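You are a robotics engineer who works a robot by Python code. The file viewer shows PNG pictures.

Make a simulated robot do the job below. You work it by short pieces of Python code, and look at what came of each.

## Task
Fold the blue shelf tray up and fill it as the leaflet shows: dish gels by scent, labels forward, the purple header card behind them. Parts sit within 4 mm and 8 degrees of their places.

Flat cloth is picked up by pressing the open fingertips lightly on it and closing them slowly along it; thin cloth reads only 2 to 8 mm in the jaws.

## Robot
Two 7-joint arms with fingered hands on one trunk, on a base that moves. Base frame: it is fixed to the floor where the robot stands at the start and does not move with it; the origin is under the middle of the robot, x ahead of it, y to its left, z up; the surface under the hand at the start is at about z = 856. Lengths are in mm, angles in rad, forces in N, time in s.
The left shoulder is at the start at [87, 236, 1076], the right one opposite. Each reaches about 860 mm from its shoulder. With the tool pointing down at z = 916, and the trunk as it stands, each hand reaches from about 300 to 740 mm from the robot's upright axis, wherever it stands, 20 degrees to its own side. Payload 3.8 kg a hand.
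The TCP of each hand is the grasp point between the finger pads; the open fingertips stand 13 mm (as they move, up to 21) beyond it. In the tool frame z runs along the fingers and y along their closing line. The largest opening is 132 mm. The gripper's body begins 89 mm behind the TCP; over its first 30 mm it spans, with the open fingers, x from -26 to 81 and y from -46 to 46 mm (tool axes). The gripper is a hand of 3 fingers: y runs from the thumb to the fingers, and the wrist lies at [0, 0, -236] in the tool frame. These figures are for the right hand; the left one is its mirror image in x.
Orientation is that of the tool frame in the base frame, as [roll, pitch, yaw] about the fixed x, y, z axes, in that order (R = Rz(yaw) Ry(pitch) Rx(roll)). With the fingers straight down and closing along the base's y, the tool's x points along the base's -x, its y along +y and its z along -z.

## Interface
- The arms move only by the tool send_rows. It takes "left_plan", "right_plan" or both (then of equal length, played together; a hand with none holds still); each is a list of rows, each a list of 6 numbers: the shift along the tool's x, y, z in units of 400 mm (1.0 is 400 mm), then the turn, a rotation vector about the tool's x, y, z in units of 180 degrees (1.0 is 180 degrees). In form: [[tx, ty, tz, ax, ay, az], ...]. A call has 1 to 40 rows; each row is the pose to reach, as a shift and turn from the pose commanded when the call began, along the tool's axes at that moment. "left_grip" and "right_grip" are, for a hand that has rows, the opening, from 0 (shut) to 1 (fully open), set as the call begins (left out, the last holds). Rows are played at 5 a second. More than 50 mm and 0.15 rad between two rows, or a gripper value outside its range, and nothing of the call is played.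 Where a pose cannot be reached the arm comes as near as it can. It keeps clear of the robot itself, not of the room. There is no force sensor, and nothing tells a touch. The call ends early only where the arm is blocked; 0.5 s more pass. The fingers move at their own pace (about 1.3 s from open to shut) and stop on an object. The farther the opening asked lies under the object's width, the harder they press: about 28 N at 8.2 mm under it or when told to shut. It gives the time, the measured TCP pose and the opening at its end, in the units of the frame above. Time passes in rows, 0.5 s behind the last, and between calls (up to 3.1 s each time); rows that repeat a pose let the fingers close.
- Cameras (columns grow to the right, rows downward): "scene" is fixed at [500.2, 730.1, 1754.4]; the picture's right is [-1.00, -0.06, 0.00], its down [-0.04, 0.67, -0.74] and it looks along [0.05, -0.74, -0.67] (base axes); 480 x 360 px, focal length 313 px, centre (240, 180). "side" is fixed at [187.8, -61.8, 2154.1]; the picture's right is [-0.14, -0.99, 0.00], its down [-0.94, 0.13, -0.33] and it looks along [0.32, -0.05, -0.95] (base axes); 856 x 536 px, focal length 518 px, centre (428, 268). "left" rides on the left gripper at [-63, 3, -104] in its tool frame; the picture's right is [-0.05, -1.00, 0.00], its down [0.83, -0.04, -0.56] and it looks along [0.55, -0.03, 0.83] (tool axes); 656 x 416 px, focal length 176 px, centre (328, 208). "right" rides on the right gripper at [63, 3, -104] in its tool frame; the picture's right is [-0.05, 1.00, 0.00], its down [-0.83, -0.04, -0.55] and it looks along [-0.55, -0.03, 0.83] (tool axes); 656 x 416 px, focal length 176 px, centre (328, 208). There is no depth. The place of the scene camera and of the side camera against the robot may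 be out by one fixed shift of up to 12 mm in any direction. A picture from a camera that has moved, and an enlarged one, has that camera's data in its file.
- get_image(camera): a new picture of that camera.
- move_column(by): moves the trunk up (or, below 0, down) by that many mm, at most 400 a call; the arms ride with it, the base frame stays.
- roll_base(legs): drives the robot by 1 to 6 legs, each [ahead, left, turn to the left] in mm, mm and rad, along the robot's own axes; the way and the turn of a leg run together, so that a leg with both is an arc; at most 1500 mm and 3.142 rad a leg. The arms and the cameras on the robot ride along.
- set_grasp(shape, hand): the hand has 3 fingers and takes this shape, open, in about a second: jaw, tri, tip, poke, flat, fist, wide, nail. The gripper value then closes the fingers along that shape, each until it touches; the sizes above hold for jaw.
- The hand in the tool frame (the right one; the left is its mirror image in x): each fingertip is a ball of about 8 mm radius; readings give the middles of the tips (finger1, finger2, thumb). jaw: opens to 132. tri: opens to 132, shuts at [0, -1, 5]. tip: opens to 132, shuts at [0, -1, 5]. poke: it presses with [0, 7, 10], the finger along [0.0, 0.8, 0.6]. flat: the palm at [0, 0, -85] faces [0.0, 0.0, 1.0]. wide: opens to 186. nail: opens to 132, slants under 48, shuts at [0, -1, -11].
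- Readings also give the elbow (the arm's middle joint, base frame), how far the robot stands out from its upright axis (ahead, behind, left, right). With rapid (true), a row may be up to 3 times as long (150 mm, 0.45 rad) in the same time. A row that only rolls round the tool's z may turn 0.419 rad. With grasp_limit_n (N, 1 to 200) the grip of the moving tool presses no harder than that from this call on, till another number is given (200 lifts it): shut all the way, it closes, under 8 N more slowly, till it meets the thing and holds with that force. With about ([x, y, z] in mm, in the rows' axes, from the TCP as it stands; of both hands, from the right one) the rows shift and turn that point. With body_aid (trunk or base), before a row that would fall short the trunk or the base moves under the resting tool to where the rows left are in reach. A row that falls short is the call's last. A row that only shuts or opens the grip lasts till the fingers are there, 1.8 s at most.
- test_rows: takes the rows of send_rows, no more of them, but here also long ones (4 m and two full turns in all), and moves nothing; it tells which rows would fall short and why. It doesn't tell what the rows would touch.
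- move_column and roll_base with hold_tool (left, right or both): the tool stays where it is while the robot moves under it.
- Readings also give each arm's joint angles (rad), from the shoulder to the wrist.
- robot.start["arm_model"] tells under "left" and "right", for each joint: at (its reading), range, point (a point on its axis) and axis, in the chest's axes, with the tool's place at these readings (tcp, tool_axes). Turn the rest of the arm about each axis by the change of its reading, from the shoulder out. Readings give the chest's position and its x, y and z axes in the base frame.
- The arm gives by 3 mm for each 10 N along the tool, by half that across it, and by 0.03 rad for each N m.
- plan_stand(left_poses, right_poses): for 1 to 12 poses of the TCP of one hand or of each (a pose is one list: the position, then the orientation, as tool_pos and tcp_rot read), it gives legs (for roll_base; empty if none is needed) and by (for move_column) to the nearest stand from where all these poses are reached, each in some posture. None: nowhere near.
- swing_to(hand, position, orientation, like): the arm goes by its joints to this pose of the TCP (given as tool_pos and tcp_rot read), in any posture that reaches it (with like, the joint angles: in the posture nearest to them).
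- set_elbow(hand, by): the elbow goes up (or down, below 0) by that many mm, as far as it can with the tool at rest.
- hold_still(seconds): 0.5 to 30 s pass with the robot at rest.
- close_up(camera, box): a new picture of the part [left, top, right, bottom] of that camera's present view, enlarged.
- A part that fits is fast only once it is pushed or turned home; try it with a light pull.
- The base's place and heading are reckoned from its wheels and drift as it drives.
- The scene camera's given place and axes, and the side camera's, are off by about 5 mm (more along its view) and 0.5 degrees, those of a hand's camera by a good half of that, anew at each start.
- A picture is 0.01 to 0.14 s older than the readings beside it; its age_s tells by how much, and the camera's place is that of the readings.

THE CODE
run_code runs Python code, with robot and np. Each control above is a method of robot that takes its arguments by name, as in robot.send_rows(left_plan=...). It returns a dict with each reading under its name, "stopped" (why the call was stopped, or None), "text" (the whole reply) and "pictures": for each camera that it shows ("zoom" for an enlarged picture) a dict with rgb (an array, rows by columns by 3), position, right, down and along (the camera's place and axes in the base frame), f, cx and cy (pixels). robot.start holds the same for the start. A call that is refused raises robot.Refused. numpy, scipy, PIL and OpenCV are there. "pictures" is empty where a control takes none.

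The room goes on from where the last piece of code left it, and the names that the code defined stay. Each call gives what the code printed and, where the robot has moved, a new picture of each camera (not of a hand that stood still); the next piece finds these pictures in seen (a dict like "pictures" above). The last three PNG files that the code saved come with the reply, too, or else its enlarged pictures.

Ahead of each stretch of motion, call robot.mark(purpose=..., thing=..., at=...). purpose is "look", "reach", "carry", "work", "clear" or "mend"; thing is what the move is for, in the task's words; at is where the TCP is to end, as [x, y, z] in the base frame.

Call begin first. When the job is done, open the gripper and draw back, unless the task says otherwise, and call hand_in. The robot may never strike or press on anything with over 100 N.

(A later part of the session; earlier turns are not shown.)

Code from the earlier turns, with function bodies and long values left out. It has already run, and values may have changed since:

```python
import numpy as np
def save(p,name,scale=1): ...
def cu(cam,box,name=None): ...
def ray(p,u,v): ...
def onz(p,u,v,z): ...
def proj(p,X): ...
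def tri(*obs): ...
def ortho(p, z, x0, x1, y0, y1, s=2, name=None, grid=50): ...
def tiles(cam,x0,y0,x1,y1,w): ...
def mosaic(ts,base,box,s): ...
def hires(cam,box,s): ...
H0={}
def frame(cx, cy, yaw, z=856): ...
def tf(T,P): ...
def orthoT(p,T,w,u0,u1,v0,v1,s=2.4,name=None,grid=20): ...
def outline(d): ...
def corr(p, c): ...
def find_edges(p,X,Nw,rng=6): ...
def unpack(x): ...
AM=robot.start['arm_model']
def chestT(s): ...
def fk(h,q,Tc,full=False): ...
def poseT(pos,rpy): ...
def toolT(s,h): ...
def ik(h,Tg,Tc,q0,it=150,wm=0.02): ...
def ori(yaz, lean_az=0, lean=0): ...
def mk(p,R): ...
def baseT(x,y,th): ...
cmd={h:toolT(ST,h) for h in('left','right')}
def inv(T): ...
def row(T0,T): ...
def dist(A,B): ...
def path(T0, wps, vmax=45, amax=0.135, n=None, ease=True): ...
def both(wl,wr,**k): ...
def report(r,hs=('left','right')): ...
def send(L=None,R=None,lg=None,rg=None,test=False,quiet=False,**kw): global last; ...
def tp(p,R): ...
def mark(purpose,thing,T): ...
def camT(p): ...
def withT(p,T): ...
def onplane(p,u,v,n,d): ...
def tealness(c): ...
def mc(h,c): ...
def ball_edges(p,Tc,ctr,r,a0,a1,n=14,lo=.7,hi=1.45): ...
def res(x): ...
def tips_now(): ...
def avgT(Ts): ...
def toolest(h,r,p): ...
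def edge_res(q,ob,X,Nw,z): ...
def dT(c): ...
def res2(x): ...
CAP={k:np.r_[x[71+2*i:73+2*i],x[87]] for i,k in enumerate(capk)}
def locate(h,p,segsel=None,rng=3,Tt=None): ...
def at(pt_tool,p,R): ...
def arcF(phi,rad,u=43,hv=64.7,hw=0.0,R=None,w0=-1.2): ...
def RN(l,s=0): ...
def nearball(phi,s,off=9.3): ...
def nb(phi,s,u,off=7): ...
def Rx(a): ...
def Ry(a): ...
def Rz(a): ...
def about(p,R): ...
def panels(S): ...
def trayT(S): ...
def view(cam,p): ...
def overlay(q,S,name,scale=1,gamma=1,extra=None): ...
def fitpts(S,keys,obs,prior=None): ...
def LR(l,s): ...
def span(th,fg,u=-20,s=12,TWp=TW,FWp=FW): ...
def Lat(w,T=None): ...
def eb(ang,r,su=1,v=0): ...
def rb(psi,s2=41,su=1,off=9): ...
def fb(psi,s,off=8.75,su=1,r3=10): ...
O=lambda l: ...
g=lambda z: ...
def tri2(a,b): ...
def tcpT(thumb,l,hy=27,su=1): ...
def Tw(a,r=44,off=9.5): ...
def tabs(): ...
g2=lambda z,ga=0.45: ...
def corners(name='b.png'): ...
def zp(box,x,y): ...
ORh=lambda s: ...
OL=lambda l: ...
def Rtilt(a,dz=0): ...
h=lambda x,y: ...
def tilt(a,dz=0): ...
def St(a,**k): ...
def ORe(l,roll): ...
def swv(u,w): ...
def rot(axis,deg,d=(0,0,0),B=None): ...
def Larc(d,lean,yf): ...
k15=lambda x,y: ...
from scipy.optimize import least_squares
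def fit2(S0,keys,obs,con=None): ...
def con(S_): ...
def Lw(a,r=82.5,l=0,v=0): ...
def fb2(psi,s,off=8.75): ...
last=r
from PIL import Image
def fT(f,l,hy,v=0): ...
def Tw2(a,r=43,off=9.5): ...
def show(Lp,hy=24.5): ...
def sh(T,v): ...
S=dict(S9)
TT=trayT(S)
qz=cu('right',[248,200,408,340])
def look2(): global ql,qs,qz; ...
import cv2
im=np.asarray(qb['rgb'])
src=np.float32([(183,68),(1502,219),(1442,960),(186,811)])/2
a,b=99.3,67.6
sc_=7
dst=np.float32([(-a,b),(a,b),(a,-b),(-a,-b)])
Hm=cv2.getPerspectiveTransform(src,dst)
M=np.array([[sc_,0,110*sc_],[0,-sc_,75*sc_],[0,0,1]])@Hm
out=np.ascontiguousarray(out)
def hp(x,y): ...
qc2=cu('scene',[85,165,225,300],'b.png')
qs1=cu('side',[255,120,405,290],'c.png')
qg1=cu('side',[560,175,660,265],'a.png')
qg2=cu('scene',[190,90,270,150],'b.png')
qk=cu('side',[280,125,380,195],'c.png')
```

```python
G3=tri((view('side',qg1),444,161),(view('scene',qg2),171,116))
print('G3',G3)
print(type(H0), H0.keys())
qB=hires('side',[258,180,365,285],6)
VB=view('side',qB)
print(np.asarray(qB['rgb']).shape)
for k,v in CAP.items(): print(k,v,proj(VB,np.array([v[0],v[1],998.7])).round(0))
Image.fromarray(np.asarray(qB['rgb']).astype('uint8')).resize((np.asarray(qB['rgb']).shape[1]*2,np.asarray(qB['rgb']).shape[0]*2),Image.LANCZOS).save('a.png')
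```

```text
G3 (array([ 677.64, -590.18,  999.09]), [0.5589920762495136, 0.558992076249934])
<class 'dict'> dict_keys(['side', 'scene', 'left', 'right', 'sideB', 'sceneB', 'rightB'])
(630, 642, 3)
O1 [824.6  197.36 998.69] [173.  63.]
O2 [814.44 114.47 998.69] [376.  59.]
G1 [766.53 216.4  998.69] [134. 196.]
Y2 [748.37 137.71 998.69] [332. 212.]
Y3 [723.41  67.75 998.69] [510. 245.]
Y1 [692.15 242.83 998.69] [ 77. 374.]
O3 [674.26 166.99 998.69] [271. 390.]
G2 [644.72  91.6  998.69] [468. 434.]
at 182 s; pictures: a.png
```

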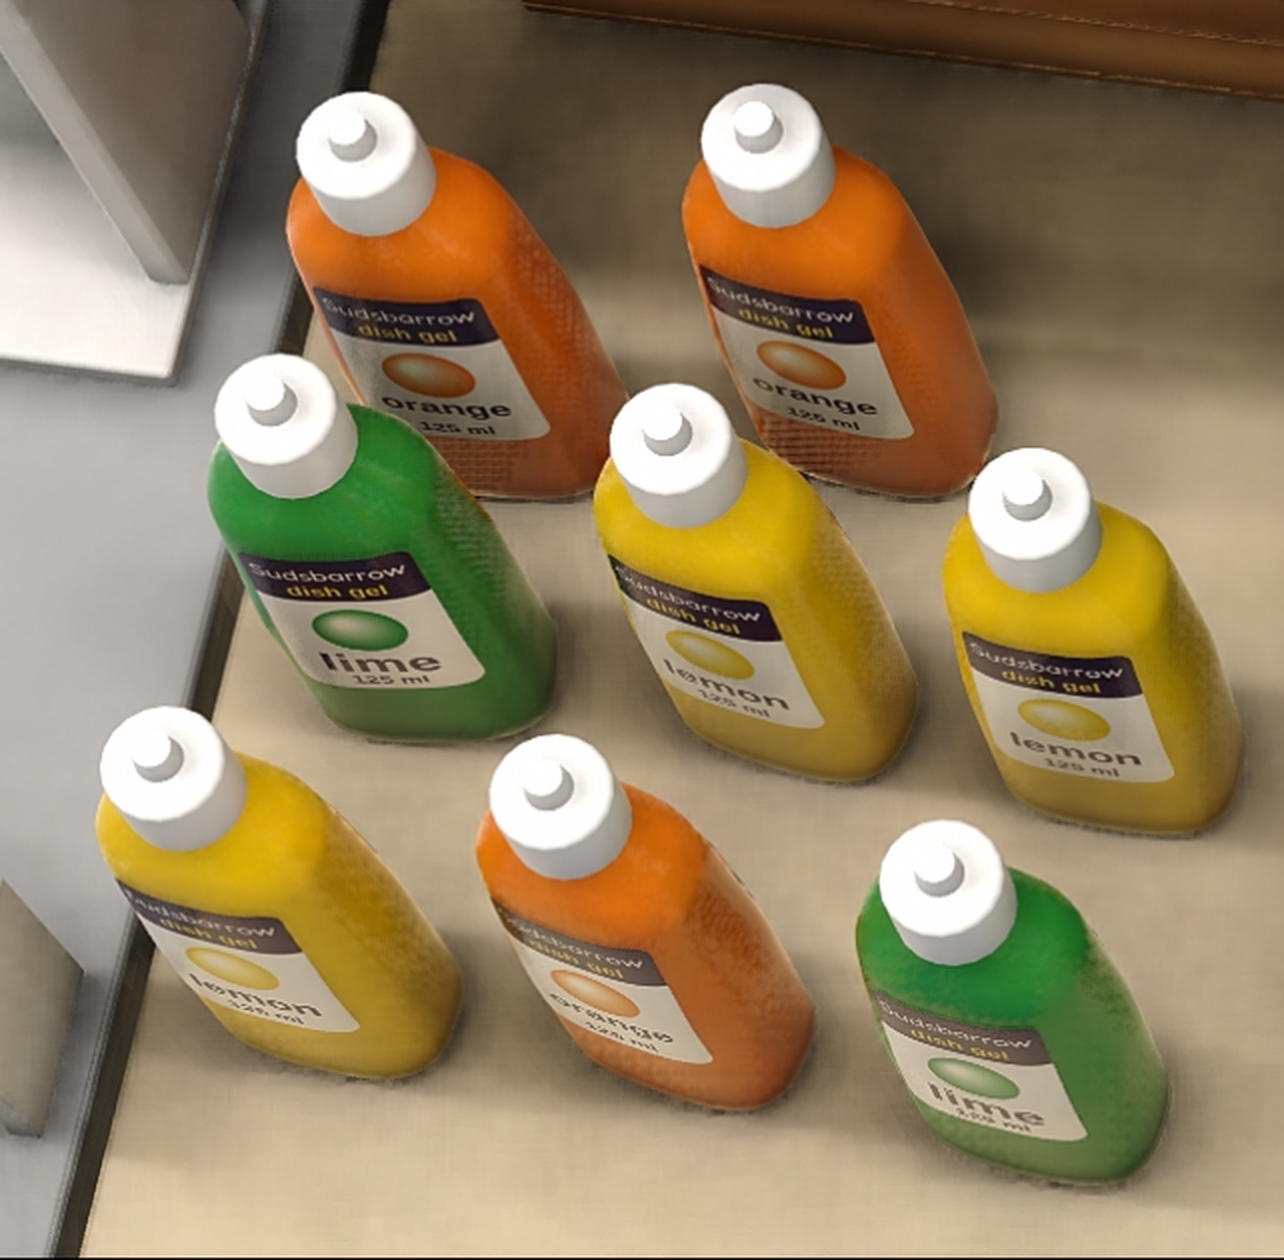

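```python
CAP['G3']=G3[0]
LB={'O1':dict(TL=(312,289),TR=(477,298),MR=(498,340),ML=(328,331),BR=(552,437)),
'O2':dict(TL=(699,264),TR=(857,301),MR=(875,343),ML=(712,304),BR=(915,438)),
'G1':dict(TL=(238,554),TR=(409,552),MR=(430,591),ML=(258,593),BR=(488,683),BL=(305,683)),
'Y2':dict(TL=(609,553),TR=(768,600),MR=(784,640),ML=(623,593),BR=(827,730)),
'Y3':dict(TL=(962,632),TR=(1129,657),MR=(1142,696),ML=(972,670),BR=(1176,782),BL=(1000,755)),
'Y1':dict(TL=(117,878),TR=(279,920),MR=(302,953),BR=(362,1033)),
'O3':dict(TL=(490,897),TR=(646,950),MR=(665,985),BR=(714,1064)),
'G2':dict(TL=(870,990),TR=(1038,1030),MR=(1052,1065),BR=(1089,1140)),
'G3':dict(TL=(360,187),TR=(397,255),MR=(382,277),ML=(344,208),BR=(349,322),BL=(308,250))}
names=list(LB); VG=view('side',qg1)
def bT(xy,yaw,z=850.7):
    return frame(xy[0],xy[1],np.radians(yaw),z) if False else trayT(dict(x=xy[0],y=xy[1],yaw=yaw,z=z))
def f(x):
    r=[]; sh_=x[9:].reshape(3,3)
    for i,n in enumerate(names):
        T=bT(CAP[n],x[i])
        for k,px in LB[n].items():
            a,d,z=sh_['TMB'.index(k[0])]; sg=-1 if k[1]=='L' else 1
            X=tf(T,np.array([sg*a,-d,z]))
            r+=list((proj(VG,X)-np.array(px)) if n=='G3' else (proj(VB,X)-np.array(px)/2))
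    return r
o=least_squares(f,[-16]*8+[-60]+[18,13,95,18,13,80,19,14,35],loss='soft_l1')
YAW=dict(zip(names,o.x[:9].round(1))); LAB=o.x[9:].reshape(3,3)
print(YAW); print(LAB.round(1)); print(np.abs(o.fun).mean(),np.abs(o.fun).max())
# cap rim and bottom from one bottle
VS1=view('side',qs1); VC=view('scene',qc2); VK=view('side',qk)
print('card TL',onplane(VC,83,143,np.array([np.cos(np.radians(-16.7)),np.sin(np.radians(-16.7)),0]),0) if False else '')
for px in [(211,427),(723,488)]: print('holder foot',onz(VK,*px,850.7).round(1))
for z in (865,870,875,880):
    print(z,[onz(VK,*px,z).round(1).tolist() for px in [(195,388),(714,452),(199,362),(720,423),(693,420),(222,363),(726,384)]])
```

```text
{'O1': np.float64(-12.8), 'O2': np.float64(-21.9), 'G1': np.float64(-8.9), 'Y2': np.float64(-25.7), 'Y3': np.float64(-16.3), 'Y1': np.float64(-23.8), 'O3': np.float64(-28.4), 'G2': np.float64(-22.4), 'G3': np.float64(-76.4)}
[[17.7 13.7 99.5]
 [18.2 14.8 81.3]
 [19.5 16.1 35.3]]
0.9899480814264747 4.658146768766187
card TL 
holder foot [931.2 187.8 850.7]
holder foot [879.5   4.9 850.7]
865 [[939.7, 189.7, 865.0], [886.8, 5.8, 865.0], [950.2, 187.6, 865.0], [898.1, 2.4, 865.0], [900.8, 11.9, 865.0], [948.6, 179.3, 865.0], [913.7, -1.5, 865.0]]
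870 [[936.8, 188.7, 870.0], [884.0, 5.5, 870.0], [947.2, 186.6, 870.0], [895.4, 2.1, 870.0], [898.0, 11.7, 870.0], [945.6, 178.4, 870.0], [910.8, -1.7, 870.0]]
875 [[933.9, 187.8, 875.0], [881.3, 5.3, 875.0], [944.2, 185.6, 875.0], [892.6, 1.9, 875.0], [895.2, 11.4, 875.0], [942.6, 177.4, 875.0], [908.0, -1.9, 875.0]]
880 [[930.9, 186.8, 880.0], [878.6, 5.0, 880.0], [941.3, 184.7, 880.0], [889.8, 1.7, 880.0], [892.4, 11.1, 880.0], [939.7, 176.5, 880.0], [905.2, -2.2, 880.0]]
at 182 s; pictures: none, as the robot has not moved
```

```python
ty=np.radians(-16.2); ea=np.array([np.cos(ty),np.sin(ty),0]); ebb=np.array([-np.sin(ty),np.cos(ty),0])
def tb(p): p=np.array(p,float); return np.array([p@ea,p@ebb,p[2]]).round(1)
c0=np.array([916,93.8,880.])
print('card centre',tb(c0))
import inspect
for px in [(83,143),(180,40)]: print('card top',tb(onplane(VC,*px,ea,c0@ea)))
print('table back edge',tb(onz(VK,800,326,850.7)),tb(onz(VK,690,318,850.7)))
VF=view('side',robot.get_image(camera='side')['pictures']['side'])
print('table near edge',[tb(onz(VF,*px,850.7)) for px in [(238,400),(432,425),(560,445),(794,476)]])
print('table left edge',[tb(onz(VF,*px,850.7)) for px in [(238,400),(262,280)]])
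print('shelf',tb([838,233,1240]),tb([798,100,1240]))
for k in CAP: print(k,tb(CAP[k]))
print('tray',tb(TT[:3,3]))
print('green card', tb([648,10,1005]))
print('shoulders',tb([87,236,1076]),tb([87,-236,1076]))
print(robot.start['text'][:3000])
```

```text
card centre [853.5 345.6 880. ]
card top [ 853.5  430.  1075.7]
card top [ 853.5  251.8 1071. ]
table back edge [913.  233.5 850.7] [910.6 274.4 850.7]
table near edge [array([235. , 464.5, 850.7]), array([242.3, -10.7, 850.7]), array([ 239.1, -317.1,  850.7]), array([ 245.7, -860.4,  850.7])]
table left edge [array([235. , 464.5, 850.7]), array([541.7, 480.1, 850.7])]
shelf [ 739.7  457.5 1240. ] [ 738.4  318.7 1240. ]
O1 [736.8 419.6 998.7]
O2 [750.2 337.1 998.7]
G1 [675.7 421.7 998.7]
Y2 [680.2 341.  998.7]
Y3 [675.8 266.9 998.7]
Y1 [596.9 426.3 998.7]
O3 [600.9 348.5 998.7]
G2 [593.6 267.8 998.7]
G3 [ 815.4 -377.7  999.1]
tray [392.7 217.6 850.7]
green card [ 619.5  190.4 1005. ]
shoulders [  17.7  250.9 1076. ] [ 149.4 -202.4 1076. ]
time_s: 0.0
left_tool_pos: [395.9, 191.2, 987.4]
left_tcp_rot: [3.141, -0.001, -3.141]
left_finger_gap: 132.0
left_shape: jaw
left_fingertips: [[-11.8, 73.4, 4.5], [12.1, 74.1, 4.7], [0.5, -75.0, 4.8]]
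left_joint angles: [1.735, 1.22, -0.649, 2.161, -1.248, 1.97, -0.157]
left_elbow: [324.8, 453.2, 1098.0]
right_tool_pos: [351.5, -122.1, 1202.2]
right_tcp_rot: [3.139, -0.002, 3.139]
right_finger_gap: 132.0
right_shape: jaw
right_fingertips: [[12.7, 74.6, 4.6], [-12.2, 73.9, 5.4], [0.8, -74.7, 3.6]]
right_joint angles: [2.667, 1.131, -1.175, 1.721, 2.356, -2.011, -0.14]
right_elbow: [295.9, -377.8, 1294.1]
trunk travel left (down, up): [-375.0, 107.0]
robot x, y, heading: [-1.0, 2.0, -0.0]
stands out: [483.0, 280.0, 527.0, 447.0]
chest position: [40.4, -0.7, 1072.4]
chest axes: [[0.8929, 0.0, -0.4503], [0.0, 1.0, 0.0], [0.4503, 0.0, 0.8929]]
at 182 s; pictures: none, as the robot has not moved
```

```python
qq=hires('scene',[280,200,440,360],6)
Image.fromarray((((np.asarray(qq['rgb'])/255.)**0.7)*255).astype('uint8')).save('a.png')
VQ=view('scene',qq)
Hs=H0['scene']; print(np.asarray(Hs['rgb']).shape)
im0=np.asarray(Hs['rgb']); k=im0.shape[1]/480
Image.fromarray(im0[int(170*k):int(360*k),int(270*k):int(480*k)].astype('uint8')).resize((1050,950),Image.LANCZOS).save('b.png')
qs2=cu('side',[300,400,560,536],'c.png')
```

```text
(660, 600, 3)
at 182 s; pictures: a.png, b.png, c.png
```

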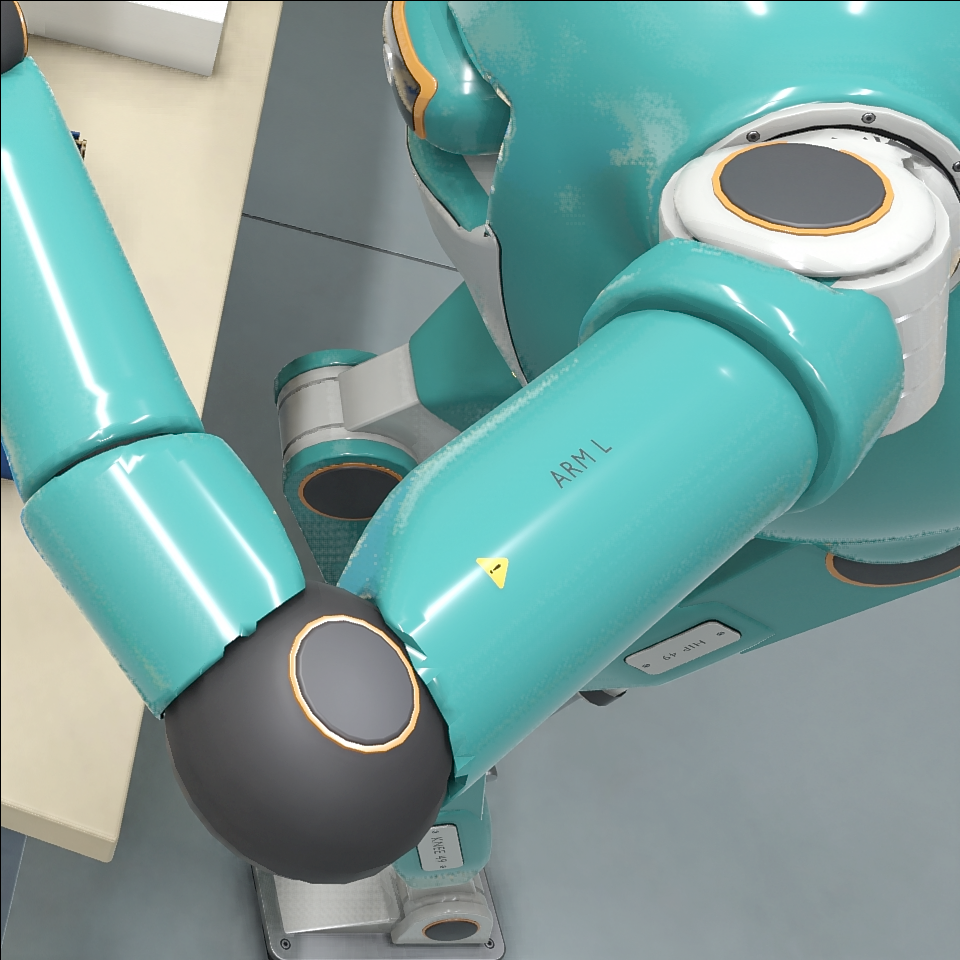

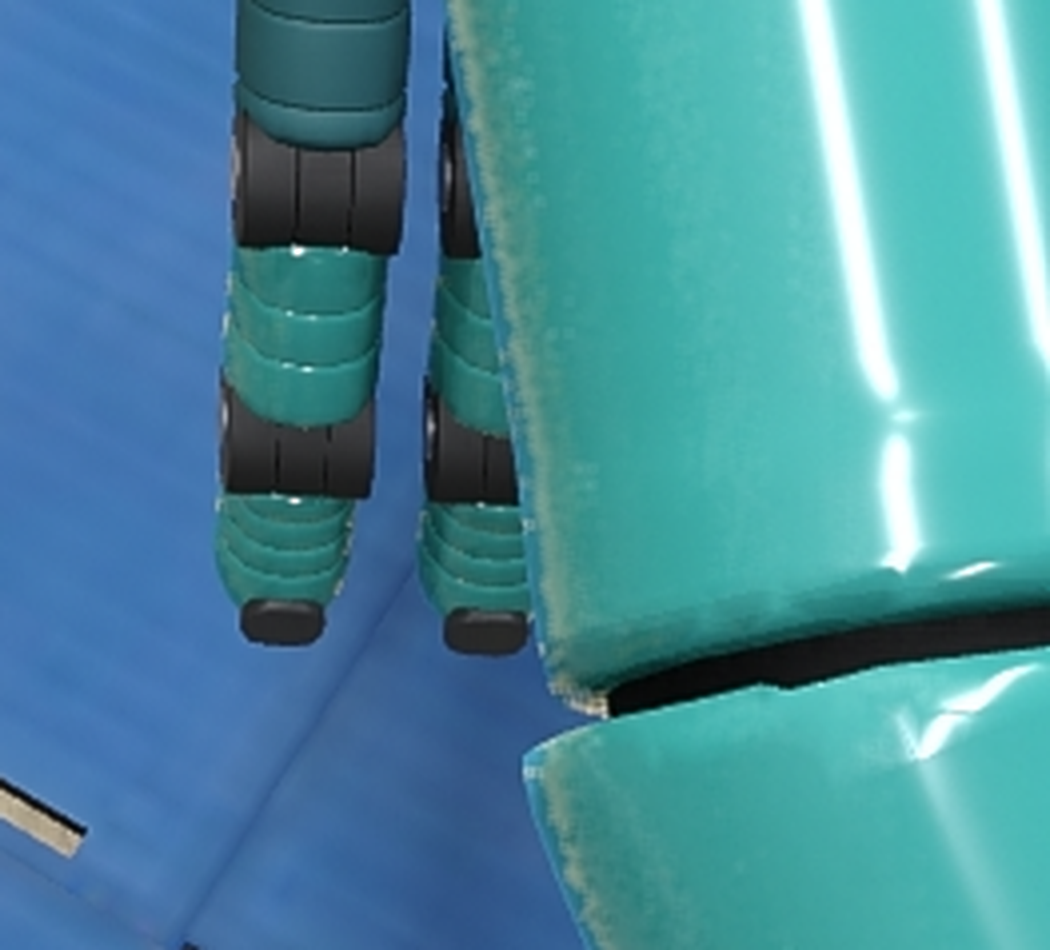

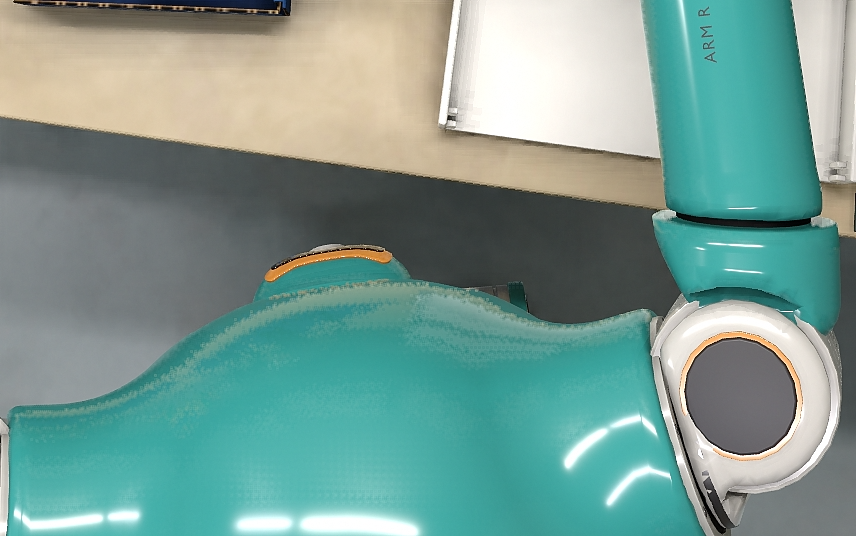

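```python
VS2=view('side',qs2)
print('face',tri((VS2,325,245),(VQ,388,60)))
for z in (350,450,550): print('knee side',onz(VS2,520,283,z).round(0))
for y in (-60,-100,-140,-180): print('knee scene',onplane(VQ,277,395,np.array([0,1,0.]),y).round(0), onplane(VQ,350,490,np.array([0,1,0.]),y).round(0))
for y in (0,50): print('chest front',[onplane(VQ,*p,np.array([0,1,0.]),y).round(0).tolist() for p in [(410,160),(445,250),(490,340),(525,382)]])
print('foot',onz(VQ,255,880,0).round(0),onz(VQ,275,958,0).round(0))
print('table corner',onz(VQ,117,835,850.7).round(0),onplane(VQ,110,862,np.array([0,1,0.]),onz(VQ,117,835,850.7)[1]).round(0))
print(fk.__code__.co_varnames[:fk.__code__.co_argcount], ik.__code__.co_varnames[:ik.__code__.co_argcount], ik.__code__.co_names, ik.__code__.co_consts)
am=robot.start['arm_model']
for j in am['right']['joints'] if 'joints' in am['right'] else am['right']: print(j)
```

```text
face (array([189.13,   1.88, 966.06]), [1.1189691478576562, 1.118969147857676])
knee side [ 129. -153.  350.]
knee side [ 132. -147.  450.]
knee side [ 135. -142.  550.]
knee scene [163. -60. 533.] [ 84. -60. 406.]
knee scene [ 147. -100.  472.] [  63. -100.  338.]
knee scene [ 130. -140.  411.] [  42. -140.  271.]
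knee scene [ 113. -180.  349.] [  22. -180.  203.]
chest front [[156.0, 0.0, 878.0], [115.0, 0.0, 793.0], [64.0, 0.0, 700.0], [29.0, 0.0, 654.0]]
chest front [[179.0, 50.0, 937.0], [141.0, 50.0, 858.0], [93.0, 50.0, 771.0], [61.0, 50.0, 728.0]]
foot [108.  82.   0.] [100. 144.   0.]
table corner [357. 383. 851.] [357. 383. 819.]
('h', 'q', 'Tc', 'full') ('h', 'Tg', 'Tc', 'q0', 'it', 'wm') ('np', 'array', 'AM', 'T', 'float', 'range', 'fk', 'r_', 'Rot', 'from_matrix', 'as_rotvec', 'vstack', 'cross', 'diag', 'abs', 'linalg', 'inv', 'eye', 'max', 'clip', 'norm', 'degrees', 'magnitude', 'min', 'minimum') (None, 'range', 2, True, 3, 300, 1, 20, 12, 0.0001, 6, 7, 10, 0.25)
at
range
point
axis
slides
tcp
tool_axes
at 182 s; pictures: none, as the robot has not moved
```

```python
Tc=chestT(last)
print(ik('left',cmd['left'],Tc,np.array(last['left_joint angles'])))
print(AM['left']['range'],AM['right']['range'])
o=fk('left',np.array(last['left_joint angles']),Tc,True); print([np.shape(x) for x in o]); print(o[1].round(0))
from scipy.spatial.transform import Rotation as Rot
def Rg(h,tau,phi):
    # phi: base azimuth (deg) of the wrist seen from the TCP; camera underneath
    t,p=np.radians([tau,phi]); d=np.array([np.cos(p),np.sin(p),0])
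    z=-np.sin(t)*d-np.cos(t)*np.array([0,0,1.])
    x=np.cos(t)*d-np.sin(t)*np.array([0,0,1.])
    if h=='left': x=-x
    return np.c_[x,np.cross(z,x),z]
print(Rg('left',0,170).round(2), cmd['left'][:3,:3].round(2)); print(Rg('right',14,260).round(2), cmd['right'][:3,:3].round(2))
```

```text
(array([ 2.38,  1.27, -1.82,  2.04, -1.28,  1.33,  2.54]), np.float64(0.007353867743184867), np.float64(0.0019721745150746363), np.float64(0.45733647412946077))
[[-1.15192, 2.96706], [-0.40143, 2.56563], [-2.56563, 2.56563], [0.03491, 2.51327], [-2.86234, 2.86234], [-2.00713, 2.00713], [-3.00197, 3.00197]] [[-1.15192, 2.96706], [-0.40143, 2.56563], [-2.56563, 2.56563], [0.03491, 2.51327], [-2.86234, 2.86234], [-2.00713, 2.00713], [-3.00197, 3.00197]]
[(4, 4), (7, 3), (7, 3)]
[[  56.  173. 1072.]
 [  85.  235. 1085.]
 [ 152.  304. 1090.]
 [ 329.  446. 1108.]
 [ 387.  366. 1125.]
 [ 451.  176. 1152.]
 [ 452.  179. 1097.]]
[[ 0.98 -0.17  0.  ]
 [-0.17 -0.98 -0.  ]
 [-0.    0.   -1.  ]] [[ 0.98 -0.18  0.01]
 [-0.18 -0.98  0.05]
 [ 0.   -0.05 -1.  ]]
[[-0.17 -0.98  0.04]
 [-0.96  0.17  0.24]
 [-0.24  0.   -0.97]] [[-0.13 -0.99  0.03]
 [-0.96  0.13  0.24]
 [-0.24  0.   -0.97]]
at 182 s; pictures: none, as the robot has not moved
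```

```python
UC={'Y':-57.5,'G':0.,'O':57.5}; VRW={'b':36.3,'m':-3.4,'f':-43.1}
ZG=138
def feas(h,T,q0s=None):
    best=None
    q0s=q0s or [np.array(last[h+'_joint angles']), np.array([1.5,1.2,-0.8,1.2,-1.0,1.0,2.4])*(1 if h=='left' else 1)]
    for q0 in q0s:
        q,pe,re,m=ik(h,T,Tc,q0)
        if pe<1 and re<0.5 and (best is None or m>best[1]): best=(q,m)
    return best
def pose(h,xy,z,tau,phi): return mk(np.array([xy[0],xy[1],z]),Rg(h,tau,phi))
import time
t0=time.time()
print(pose('left',(1,2),3,10,170).round(2))
for hh,phis in (('left',(120,140,160,180)),('right',(170,190,210,230,250))):
  print(hh)
  for n in ['G2','O3','Y1','Y3','Y2','G1','O2','O1']:
    s=''
    for tau in (15,25,35,45):
        s+=f' t{tau}:'
        for ph in phis:
            b=feas(hh,pose(hh,CAP[n],850.7+ZG+10,tau,ph),[np.array(last[hh+'_joint angles'])])
            s+=(' %.2f'%b[1]) if b else '  -- '
    print(n,s)
print(time.time()-t0)
```

```text
[[ 0.97 -0.17  0.17  1.  ]
 [-0.17 -0.98 -0.03  2.  ]
 [ 0.17  0.   -0.98  3.  ]
 [ 0.    0.    0.    1.  ]]
left
G2  t15: 0.60 0.61 0.61 0.54 t25: 0.71 0.73 0.70 0.38 t35: 0.81 0.84 0.63 0.30 t45: 0.91 0.76 0.59 0.28
O3  t15: 0.56 0.60 0.60 0.60 t25: 0.67 0.72 0.71 0.54 t35: 0.76 0.83 0.78 0.44 t45: 0.85 0.90 0.75 0.43
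Y1  t15: 0.52 0.57 0.59 0.58 t25: 0.62 0.69 0.71 0.67 t35: 0.70 0.81 0.83 0.60 t45: 0.77 0.94 0.86 0.58
Y3  t15:  --  0.35 0.50 0.46 t25: 0.62 0.70 0.71 0.62 t35: 0.75 0.85 0.80 0.50 t45: 0.87 1.00 0.73 0.43
Y2  t15:  --   --   --   --  t25:  --  0.67 0.71 0.67 t35: 0.64 0.82 0.84 0.62 t45: 0.79 0.97 0.89 0.53
G1  t15:  --   --   --   --  t25:  --  0.38 0.69 0.69 t35:  --  0.77 0.85 0.77 t45: 0.44 0.92 1.01 0.65
O2  t15:  --   --   --   --  t25:  --   --   --   --  t35:  --   --  0.48 0.49 t45:  --  0.61 0.90 0.64
O1  t15:  --   --   --   --  t25:  --   --   --   --  t35:  --   --  0.32 0.50 t45:  --  0.33 0.83 0.76
right
G2  t15: 0.44 0.51 0.53 0.53 0.44 t25: 0.53 0.61 0.66 0.68 0.62 t35: 0.56 0.66 0.77 0.83 0.75 t45: 0.55 0.68 0.86 0.97 0.90
O3  t15:  --   --   --   --   --  t25:  --   --   --   --   --  t35:  --  0.56 0.69 0.72 0.45 t45: 0.41 0.66 0.80 0.85 0.77
Y1  t15:  --   --   --   --   --  t25:  --   --   --   --   --  t35:  --   --   --   --   --  t45:  --   --  0.45 0.49  -- 
Y3  t15:  --   --   --   --   --  t25:  --  0.25 0.39  --   --  t35: 0.58 0.73 0.82 0.76  --  t45: 0.64 0.79 0.91 0.98 0.65
Y2  t15:  --   --   --   --   --  t25:  --   --   --   --   --  t35:  --   --   --   --   --  t45:  --  0.56 0.71 0.53  -- 
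G1  t15:  --   --   --   --   --  t25:  --   --   --   --   --  t35:  --   --   --   --   --  t45:  --   --   --   --   -- 
O2  t15:  --   --   --   --   --  t25:  --   --   --   --   --  t35:  --   --   --   --   --  t45:  --   --   --   --   -- 
O1  t15:  --   --   --   --   --  t25:  --   --   --   --   --  t35:  --   --   --   --   --  t45:  --   --   --   --   -- 
50.93396830558777
at 182 s; pictures: none, as the robot has not moved
```

```python
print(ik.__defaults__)
def slot(c,rw): return tf(TT,np.array([UC[c],VRW[rw],0]))
def feas1(h,T,q0=None,it=80):
    q,pe,re,m=ik(h,T,Tc,np.array(last[h+'_joint angles']) if q0 is None else q0,it)
    return (q,m) if pe<1 and re<0.5 else None
t0=time.time()
for hh,phis in (('left',(135,150,165,180)),):
  for c,rw in [('Y','b'),('Y','m'),('Y','f'),('G','b'),('G','m'),('O','b'),('O','m'),('O','f')]:
    s=''
    for tau in (10,20,30,38):
        s+=f' t{tau}:'
        for ph in phis:
            b=feas1(hh,pose(hh,slot(c,rw),850.7+ZG+30,tau,ph))
            s+=(' %.2f'%b[1]) if b else '  -- '
    print(c,rw,s)
print(time.time()-t0)
b=feas1('left',pose('left',slot('O','f'),850.7+ZG+30,36,165)); print(b); print(fk('left',b[0],Tc,True)[1].round(0))
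```

```text
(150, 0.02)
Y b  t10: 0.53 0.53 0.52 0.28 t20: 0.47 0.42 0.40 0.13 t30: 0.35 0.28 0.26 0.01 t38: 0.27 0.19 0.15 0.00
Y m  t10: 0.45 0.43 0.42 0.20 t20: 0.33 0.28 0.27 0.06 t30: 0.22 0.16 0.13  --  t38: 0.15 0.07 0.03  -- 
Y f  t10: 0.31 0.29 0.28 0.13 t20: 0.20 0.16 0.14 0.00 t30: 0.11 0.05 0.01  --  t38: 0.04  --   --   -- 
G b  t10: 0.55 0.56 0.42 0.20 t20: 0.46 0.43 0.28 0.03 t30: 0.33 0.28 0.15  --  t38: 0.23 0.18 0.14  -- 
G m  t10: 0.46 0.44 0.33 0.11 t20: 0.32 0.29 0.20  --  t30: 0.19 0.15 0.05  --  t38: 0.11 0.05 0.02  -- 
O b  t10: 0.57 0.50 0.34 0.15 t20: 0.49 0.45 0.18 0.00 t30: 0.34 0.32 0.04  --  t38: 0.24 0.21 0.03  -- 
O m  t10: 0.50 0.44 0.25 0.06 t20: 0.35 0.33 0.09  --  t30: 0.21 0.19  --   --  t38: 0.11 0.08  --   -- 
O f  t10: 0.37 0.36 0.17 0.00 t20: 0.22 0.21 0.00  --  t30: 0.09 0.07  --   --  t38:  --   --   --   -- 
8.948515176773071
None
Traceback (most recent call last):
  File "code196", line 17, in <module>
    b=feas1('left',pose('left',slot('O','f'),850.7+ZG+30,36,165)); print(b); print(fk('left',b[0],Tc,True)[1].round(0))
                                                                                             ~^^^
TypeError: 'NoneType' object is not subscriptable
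at 182 s; pictures: none, as the robot has not moved
```

```python
qz_old=qz
Lp=[tp((-92.5,1,w),OL(-3)) for w in (58.5,56.5)]
mark('work','press the left rolled wall home',Lp[-1])
r=send(Lp,None)
look2()
```

```text
left tray pos [-91.9   2.6  63.8] meas-cmd [0.6 1.6 7.3] rot err [0.6 0.2 0.1] gap 0.2 tips [[-11.9, 5.9, 5.4], [12.2, 5.8, 5.7], [0.0, -6.5, 2.8]] q [ 1.78  1.21 -1.02  2.03 -1.48  1.75  2.63]
t 183.1 stopped None chest [37.8, -0.7, 1081.0]
at 183 s; pictures: scene, side, a.png, b.png, c.png
```

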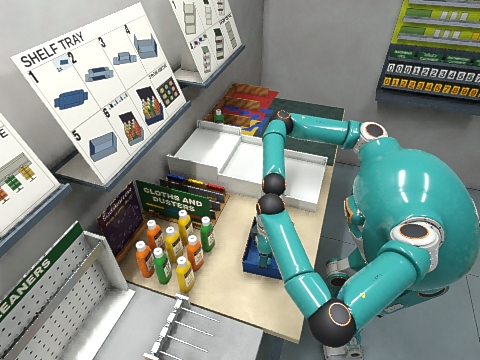

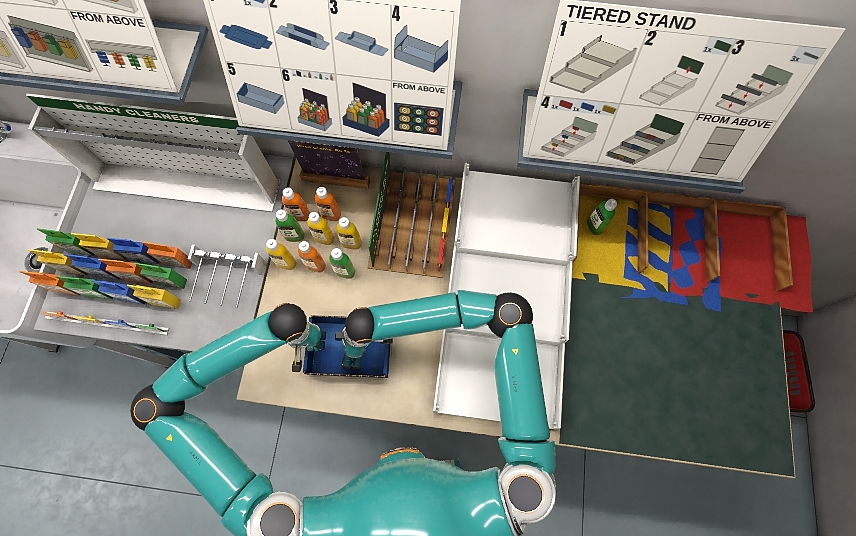

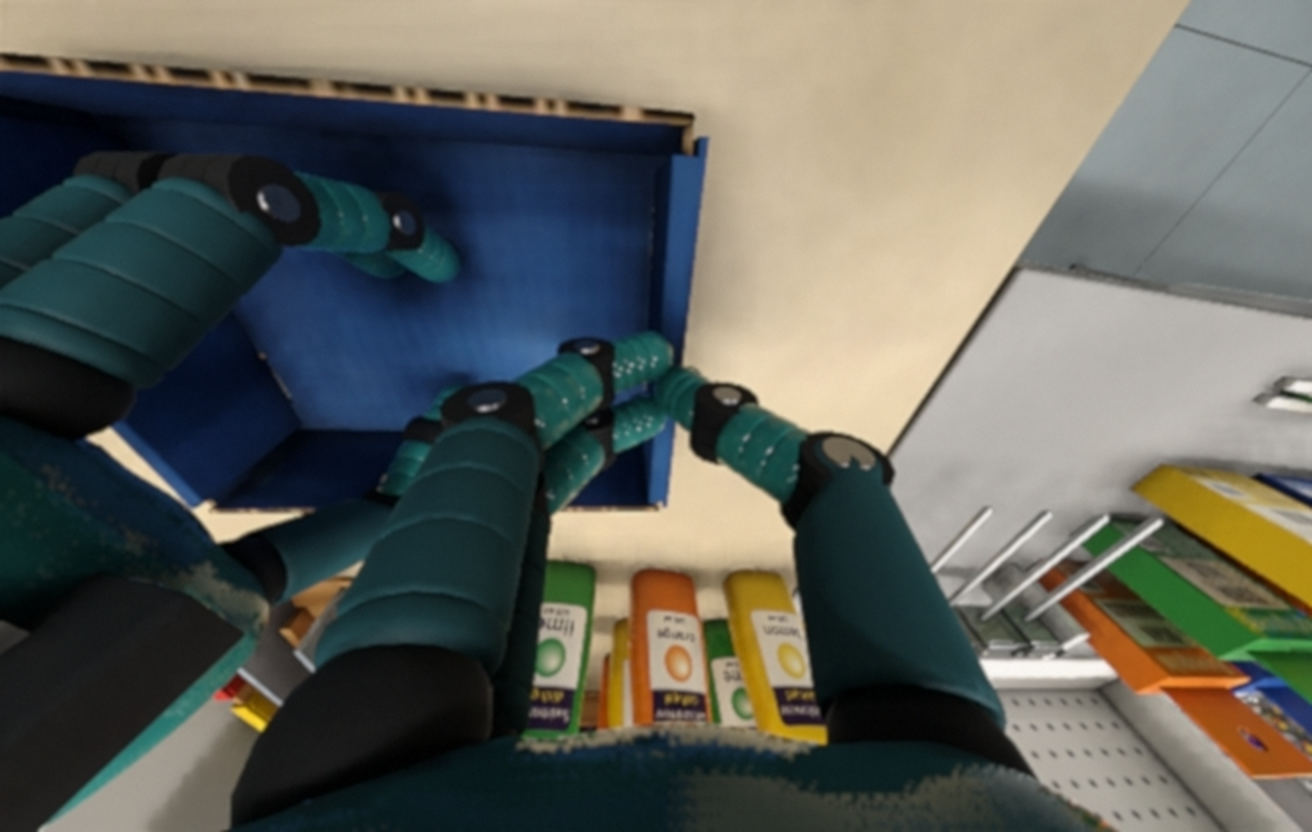

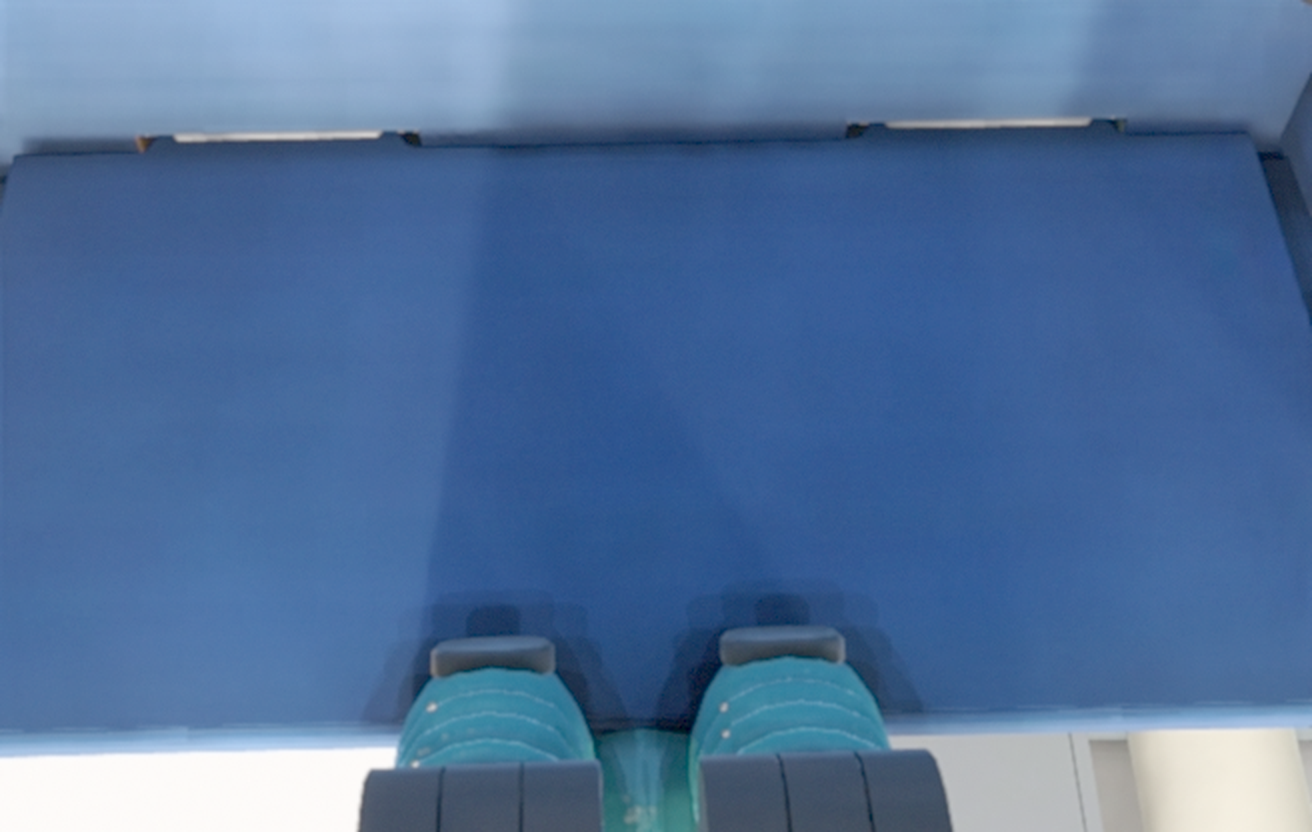

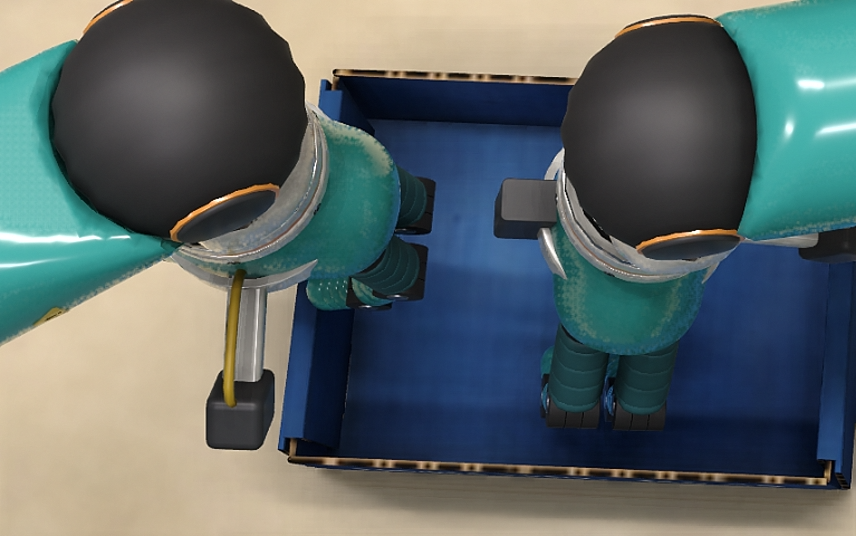

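```python
def fromtb(a,b,z=850.7): return a*ea+b*ebb+np.array([0,0,z])
c=fromtb(457,222); TN=trayT(dict(x=c[0],y=c[1],yaw=-16.2,z=850.7)); print(c)
def slot(c,rw,T=None): return tf(TT if T is None else T,np.array([UC[c],VRW[rw],0]))
plan=[('G2','G','f','left',15,150),('O3','O','f','left',15,145),('Y1','Y','f','left',18,150),('Y3','Y','m','left',22,155),('G1','G','m','left',28,165),('O1','O','m','left',37,165),('Y2','Y','b','left',27,155),('O2','O','b','left',37,160),('G3','G','b','right',42,155),('G3','G','b','right',42,170),('G3','G','b','right',35,155)]
for n,c_,rw,hh,tau,ph in plan:
    ph2=ph-16.2-YAW[n]
    res=[feas1(hh,pose(hh,CAP[n],850.7+ZG+dz,tau,ph)) for dz in (0,65)]+[feas1(hh,pose(hh,slot(c_,rw,TN),850.7+ZG+dz,tau,ph2)) for dz in (65,0)]
    print(n,hh,tau,ph,round(ph2),[None if b is None else round(b[1],2) for b in res])
```

```text
[500.79  85.69 850.7 ]
G2 left 15 150 156 [np.float64(0.61), np.float64(0.53), np.float64(0.48), np.float64(0.41)]
O3 left 15 145 157 [np.float64(0.59), np.float64(0.51), np.float64(0.38), np.float64(0.31)]
Y1 left 18 150 158 [np.float64(0.6), np.float64(0.53), np.float64(0.47), np.float64(0.37)]
Y3 left 22 155 155 [np.float64(0.64), np.float64(0.56), np.float64(0.55), np.float64(0.46)]
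G1 left 28 165 158 [np.float64(0.71), np.float64(0.63), np.float64(0.41), np.float64(0.36)]
O1 left 37 165 162 [np.float64(0.58), np.float64(0.31), np.float64(0.14), np.float64(0.16)]
Y2 left 27 155 164 [np.float64(0.7), np.float64(0.62), np.float64(0.5), np.float64(0.44)]
O2 left 37 160 166 [np.float64(0.62), np.float64(0.39), np.float64(0.17), np.float64(0.17)]
G3 right 42 155 215 [np.float64(0.96), np.float64(0.89), np.float64(0.62), np.float64(0.56)]
G3 right 42 170 230 [np.float64(0.93), np.float64(0.95), np.float64(0.66), np.float64(0.59)]
G3 right 35 155 215 [np.float64(0.9), np.float64(0.76), np.float64(0.68), np.float64(0.66)]
at 183 s; pictures: none, as the robot has not moved
```

```python
L0_=tp((-92,2,61.3),OL(-3))
TRm=toolT(last,'right'); pr=tf(inv(TT),TRm[:3,3]); print(pr)
R0_=cmd['right'].copy(); R0_[:3,3]=tf(TT,np.array([pr[0],pr[1],16.5]))
D=TN@inv(TT)
n=7
Lp=[L0_]+path(L0_,[D@L0_],n=n); Rp=[R0_]+path(R0_,[D@R0_],n=n)
mark('carry','blue shelf tray: slide it nearer to the bottles',Lp[-1])
r=send(Lp,Rp)
qs=cu('side',[275,275,415,385],'c.png')
```

```text
[ 4.08  4.41 20.5 ]
left tray pos [-87.9  74.5  64.9] meas-cmd [ 1.1 -1.5  3.6] rot err [0.1 0.2 0.3] gap 0.2 tips [[-11.9, 5.9, 5.4], [12.2, 5.8, 5.7], [-0.4, -5.1, 2.7]] q [ 1.83  1.06 -1.06  1.72 -1.55  1.78  2.37]
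right tray pos [ 8.4 66.9 19.6] meas-cmd [ 1.5 -1.5  3.1] rot err [-0.1 -0.   0.2] gap 49.3 tips [[12.1, 32.3, 5.5], [-12.0, 31.3, 5.7], [0.4, -34.5, 4.2]] q [ 2.08  0.63 -1.42  1.57  1.68 -1.23 -1.52]
t 185.2 stopped None chest [38.8, -0.4, 1080.8]
at 185 s; pictures: scene, right, left, side, c.png
```

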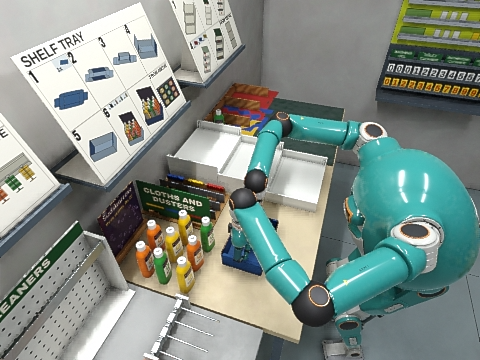

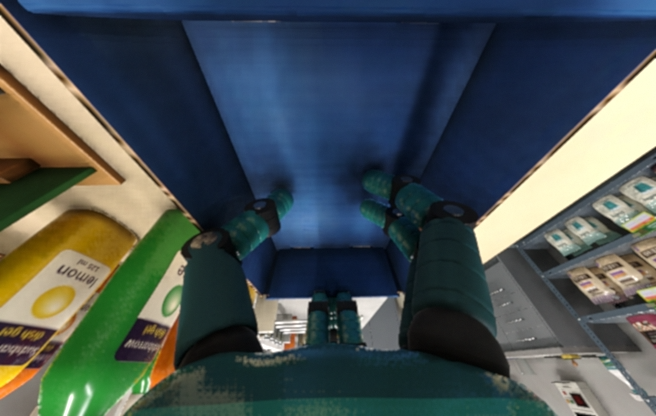

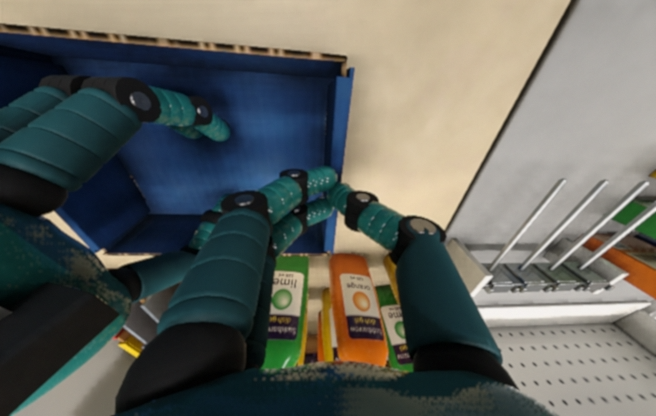

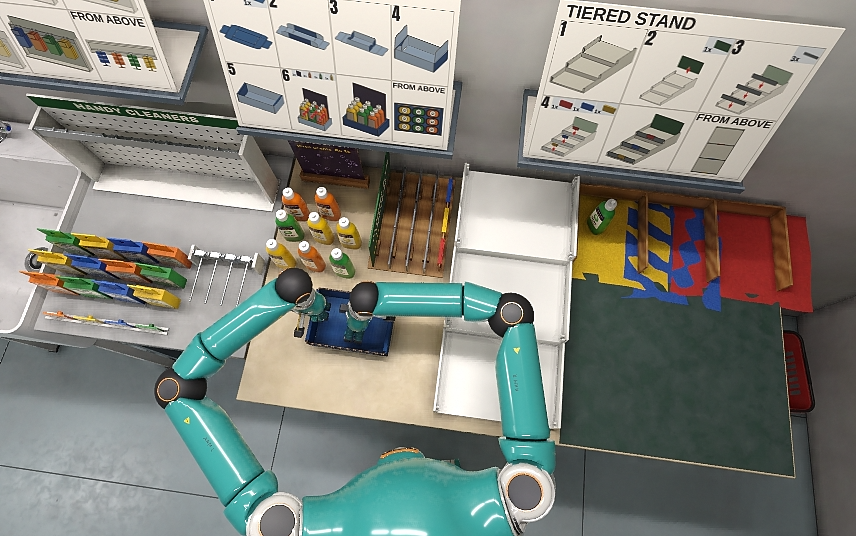

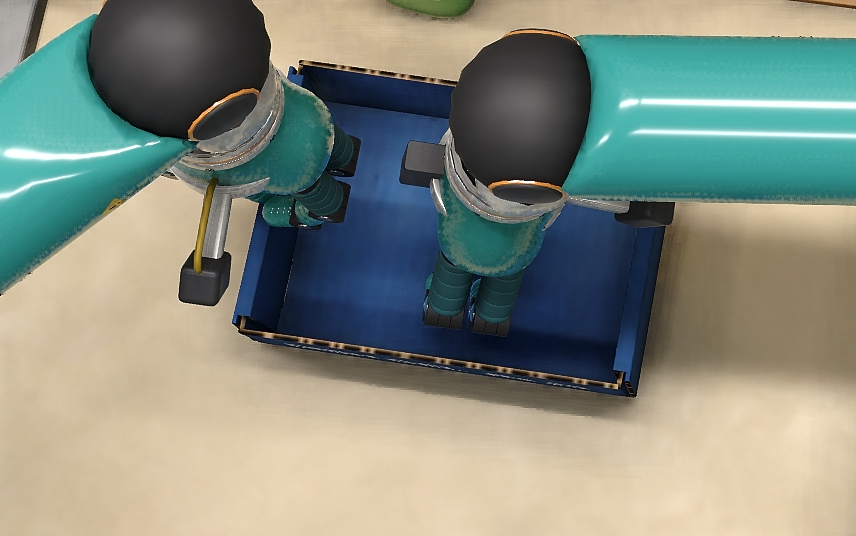

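```python
TT=TN.copy(); S=dict(S,x=TN[0,3],y=TN[1,3],yaw=-16.2,L1=90,L2=90,L3=90,eLN=90,eLF=90)
def up(T,dz): T=T.copy(); T[2,3]+=dz; return T
def gpose(h,xy,tau,phi,zb=131.,z0=850.7,yoff=2.0):
    # TCP so that the ring of fingertips is centred on the cap's axis at height zb
    R=Rg(h,tau,phi); p=np.array([xy[0],xy[1],z0+zb])-R@np.array([0,yoff,4.5])
    return mk(p,R)
GP=gpose('left',CAP['G2'],15,152)
Lp1=[up(cmd['left'],10),up(cmd['left'],35)]
Rp1=[up(cmd['right'],10),up(cmd['right'],40)]
Lp2=path(Lp1[-1],[tp((-85,10,150),OL(0)),up(gpose('left',CAP['G2']+np.array([-35,20,0]),12,156),45),up(GP,30)],n=8)
Rp2=path(Rp1[-1],[tp((15,4,95),ORe(20,0)),tp((100,2,130),ORe(33,0)),tp((190,0,150),ORe(42,0))],n=8)
r=send(Lp1+Lp2,Rp1+Rp2,test=True)
```

```text
every row is in reach
left fingertips at the last pose, as now bent (base frame): [[632.0, 93.0, 1007.0], [653.0, 82.0, 1014.0], [647.0, 98.0, 1012.0]]
right fingertips at the last pose, as now bent (base frame): [[415.0, -94.0, 990.0], [420.0, -77.0, 1006.0], [481.0, -104.0, 998.0]]
at 185 s; pictures: scene, side
```

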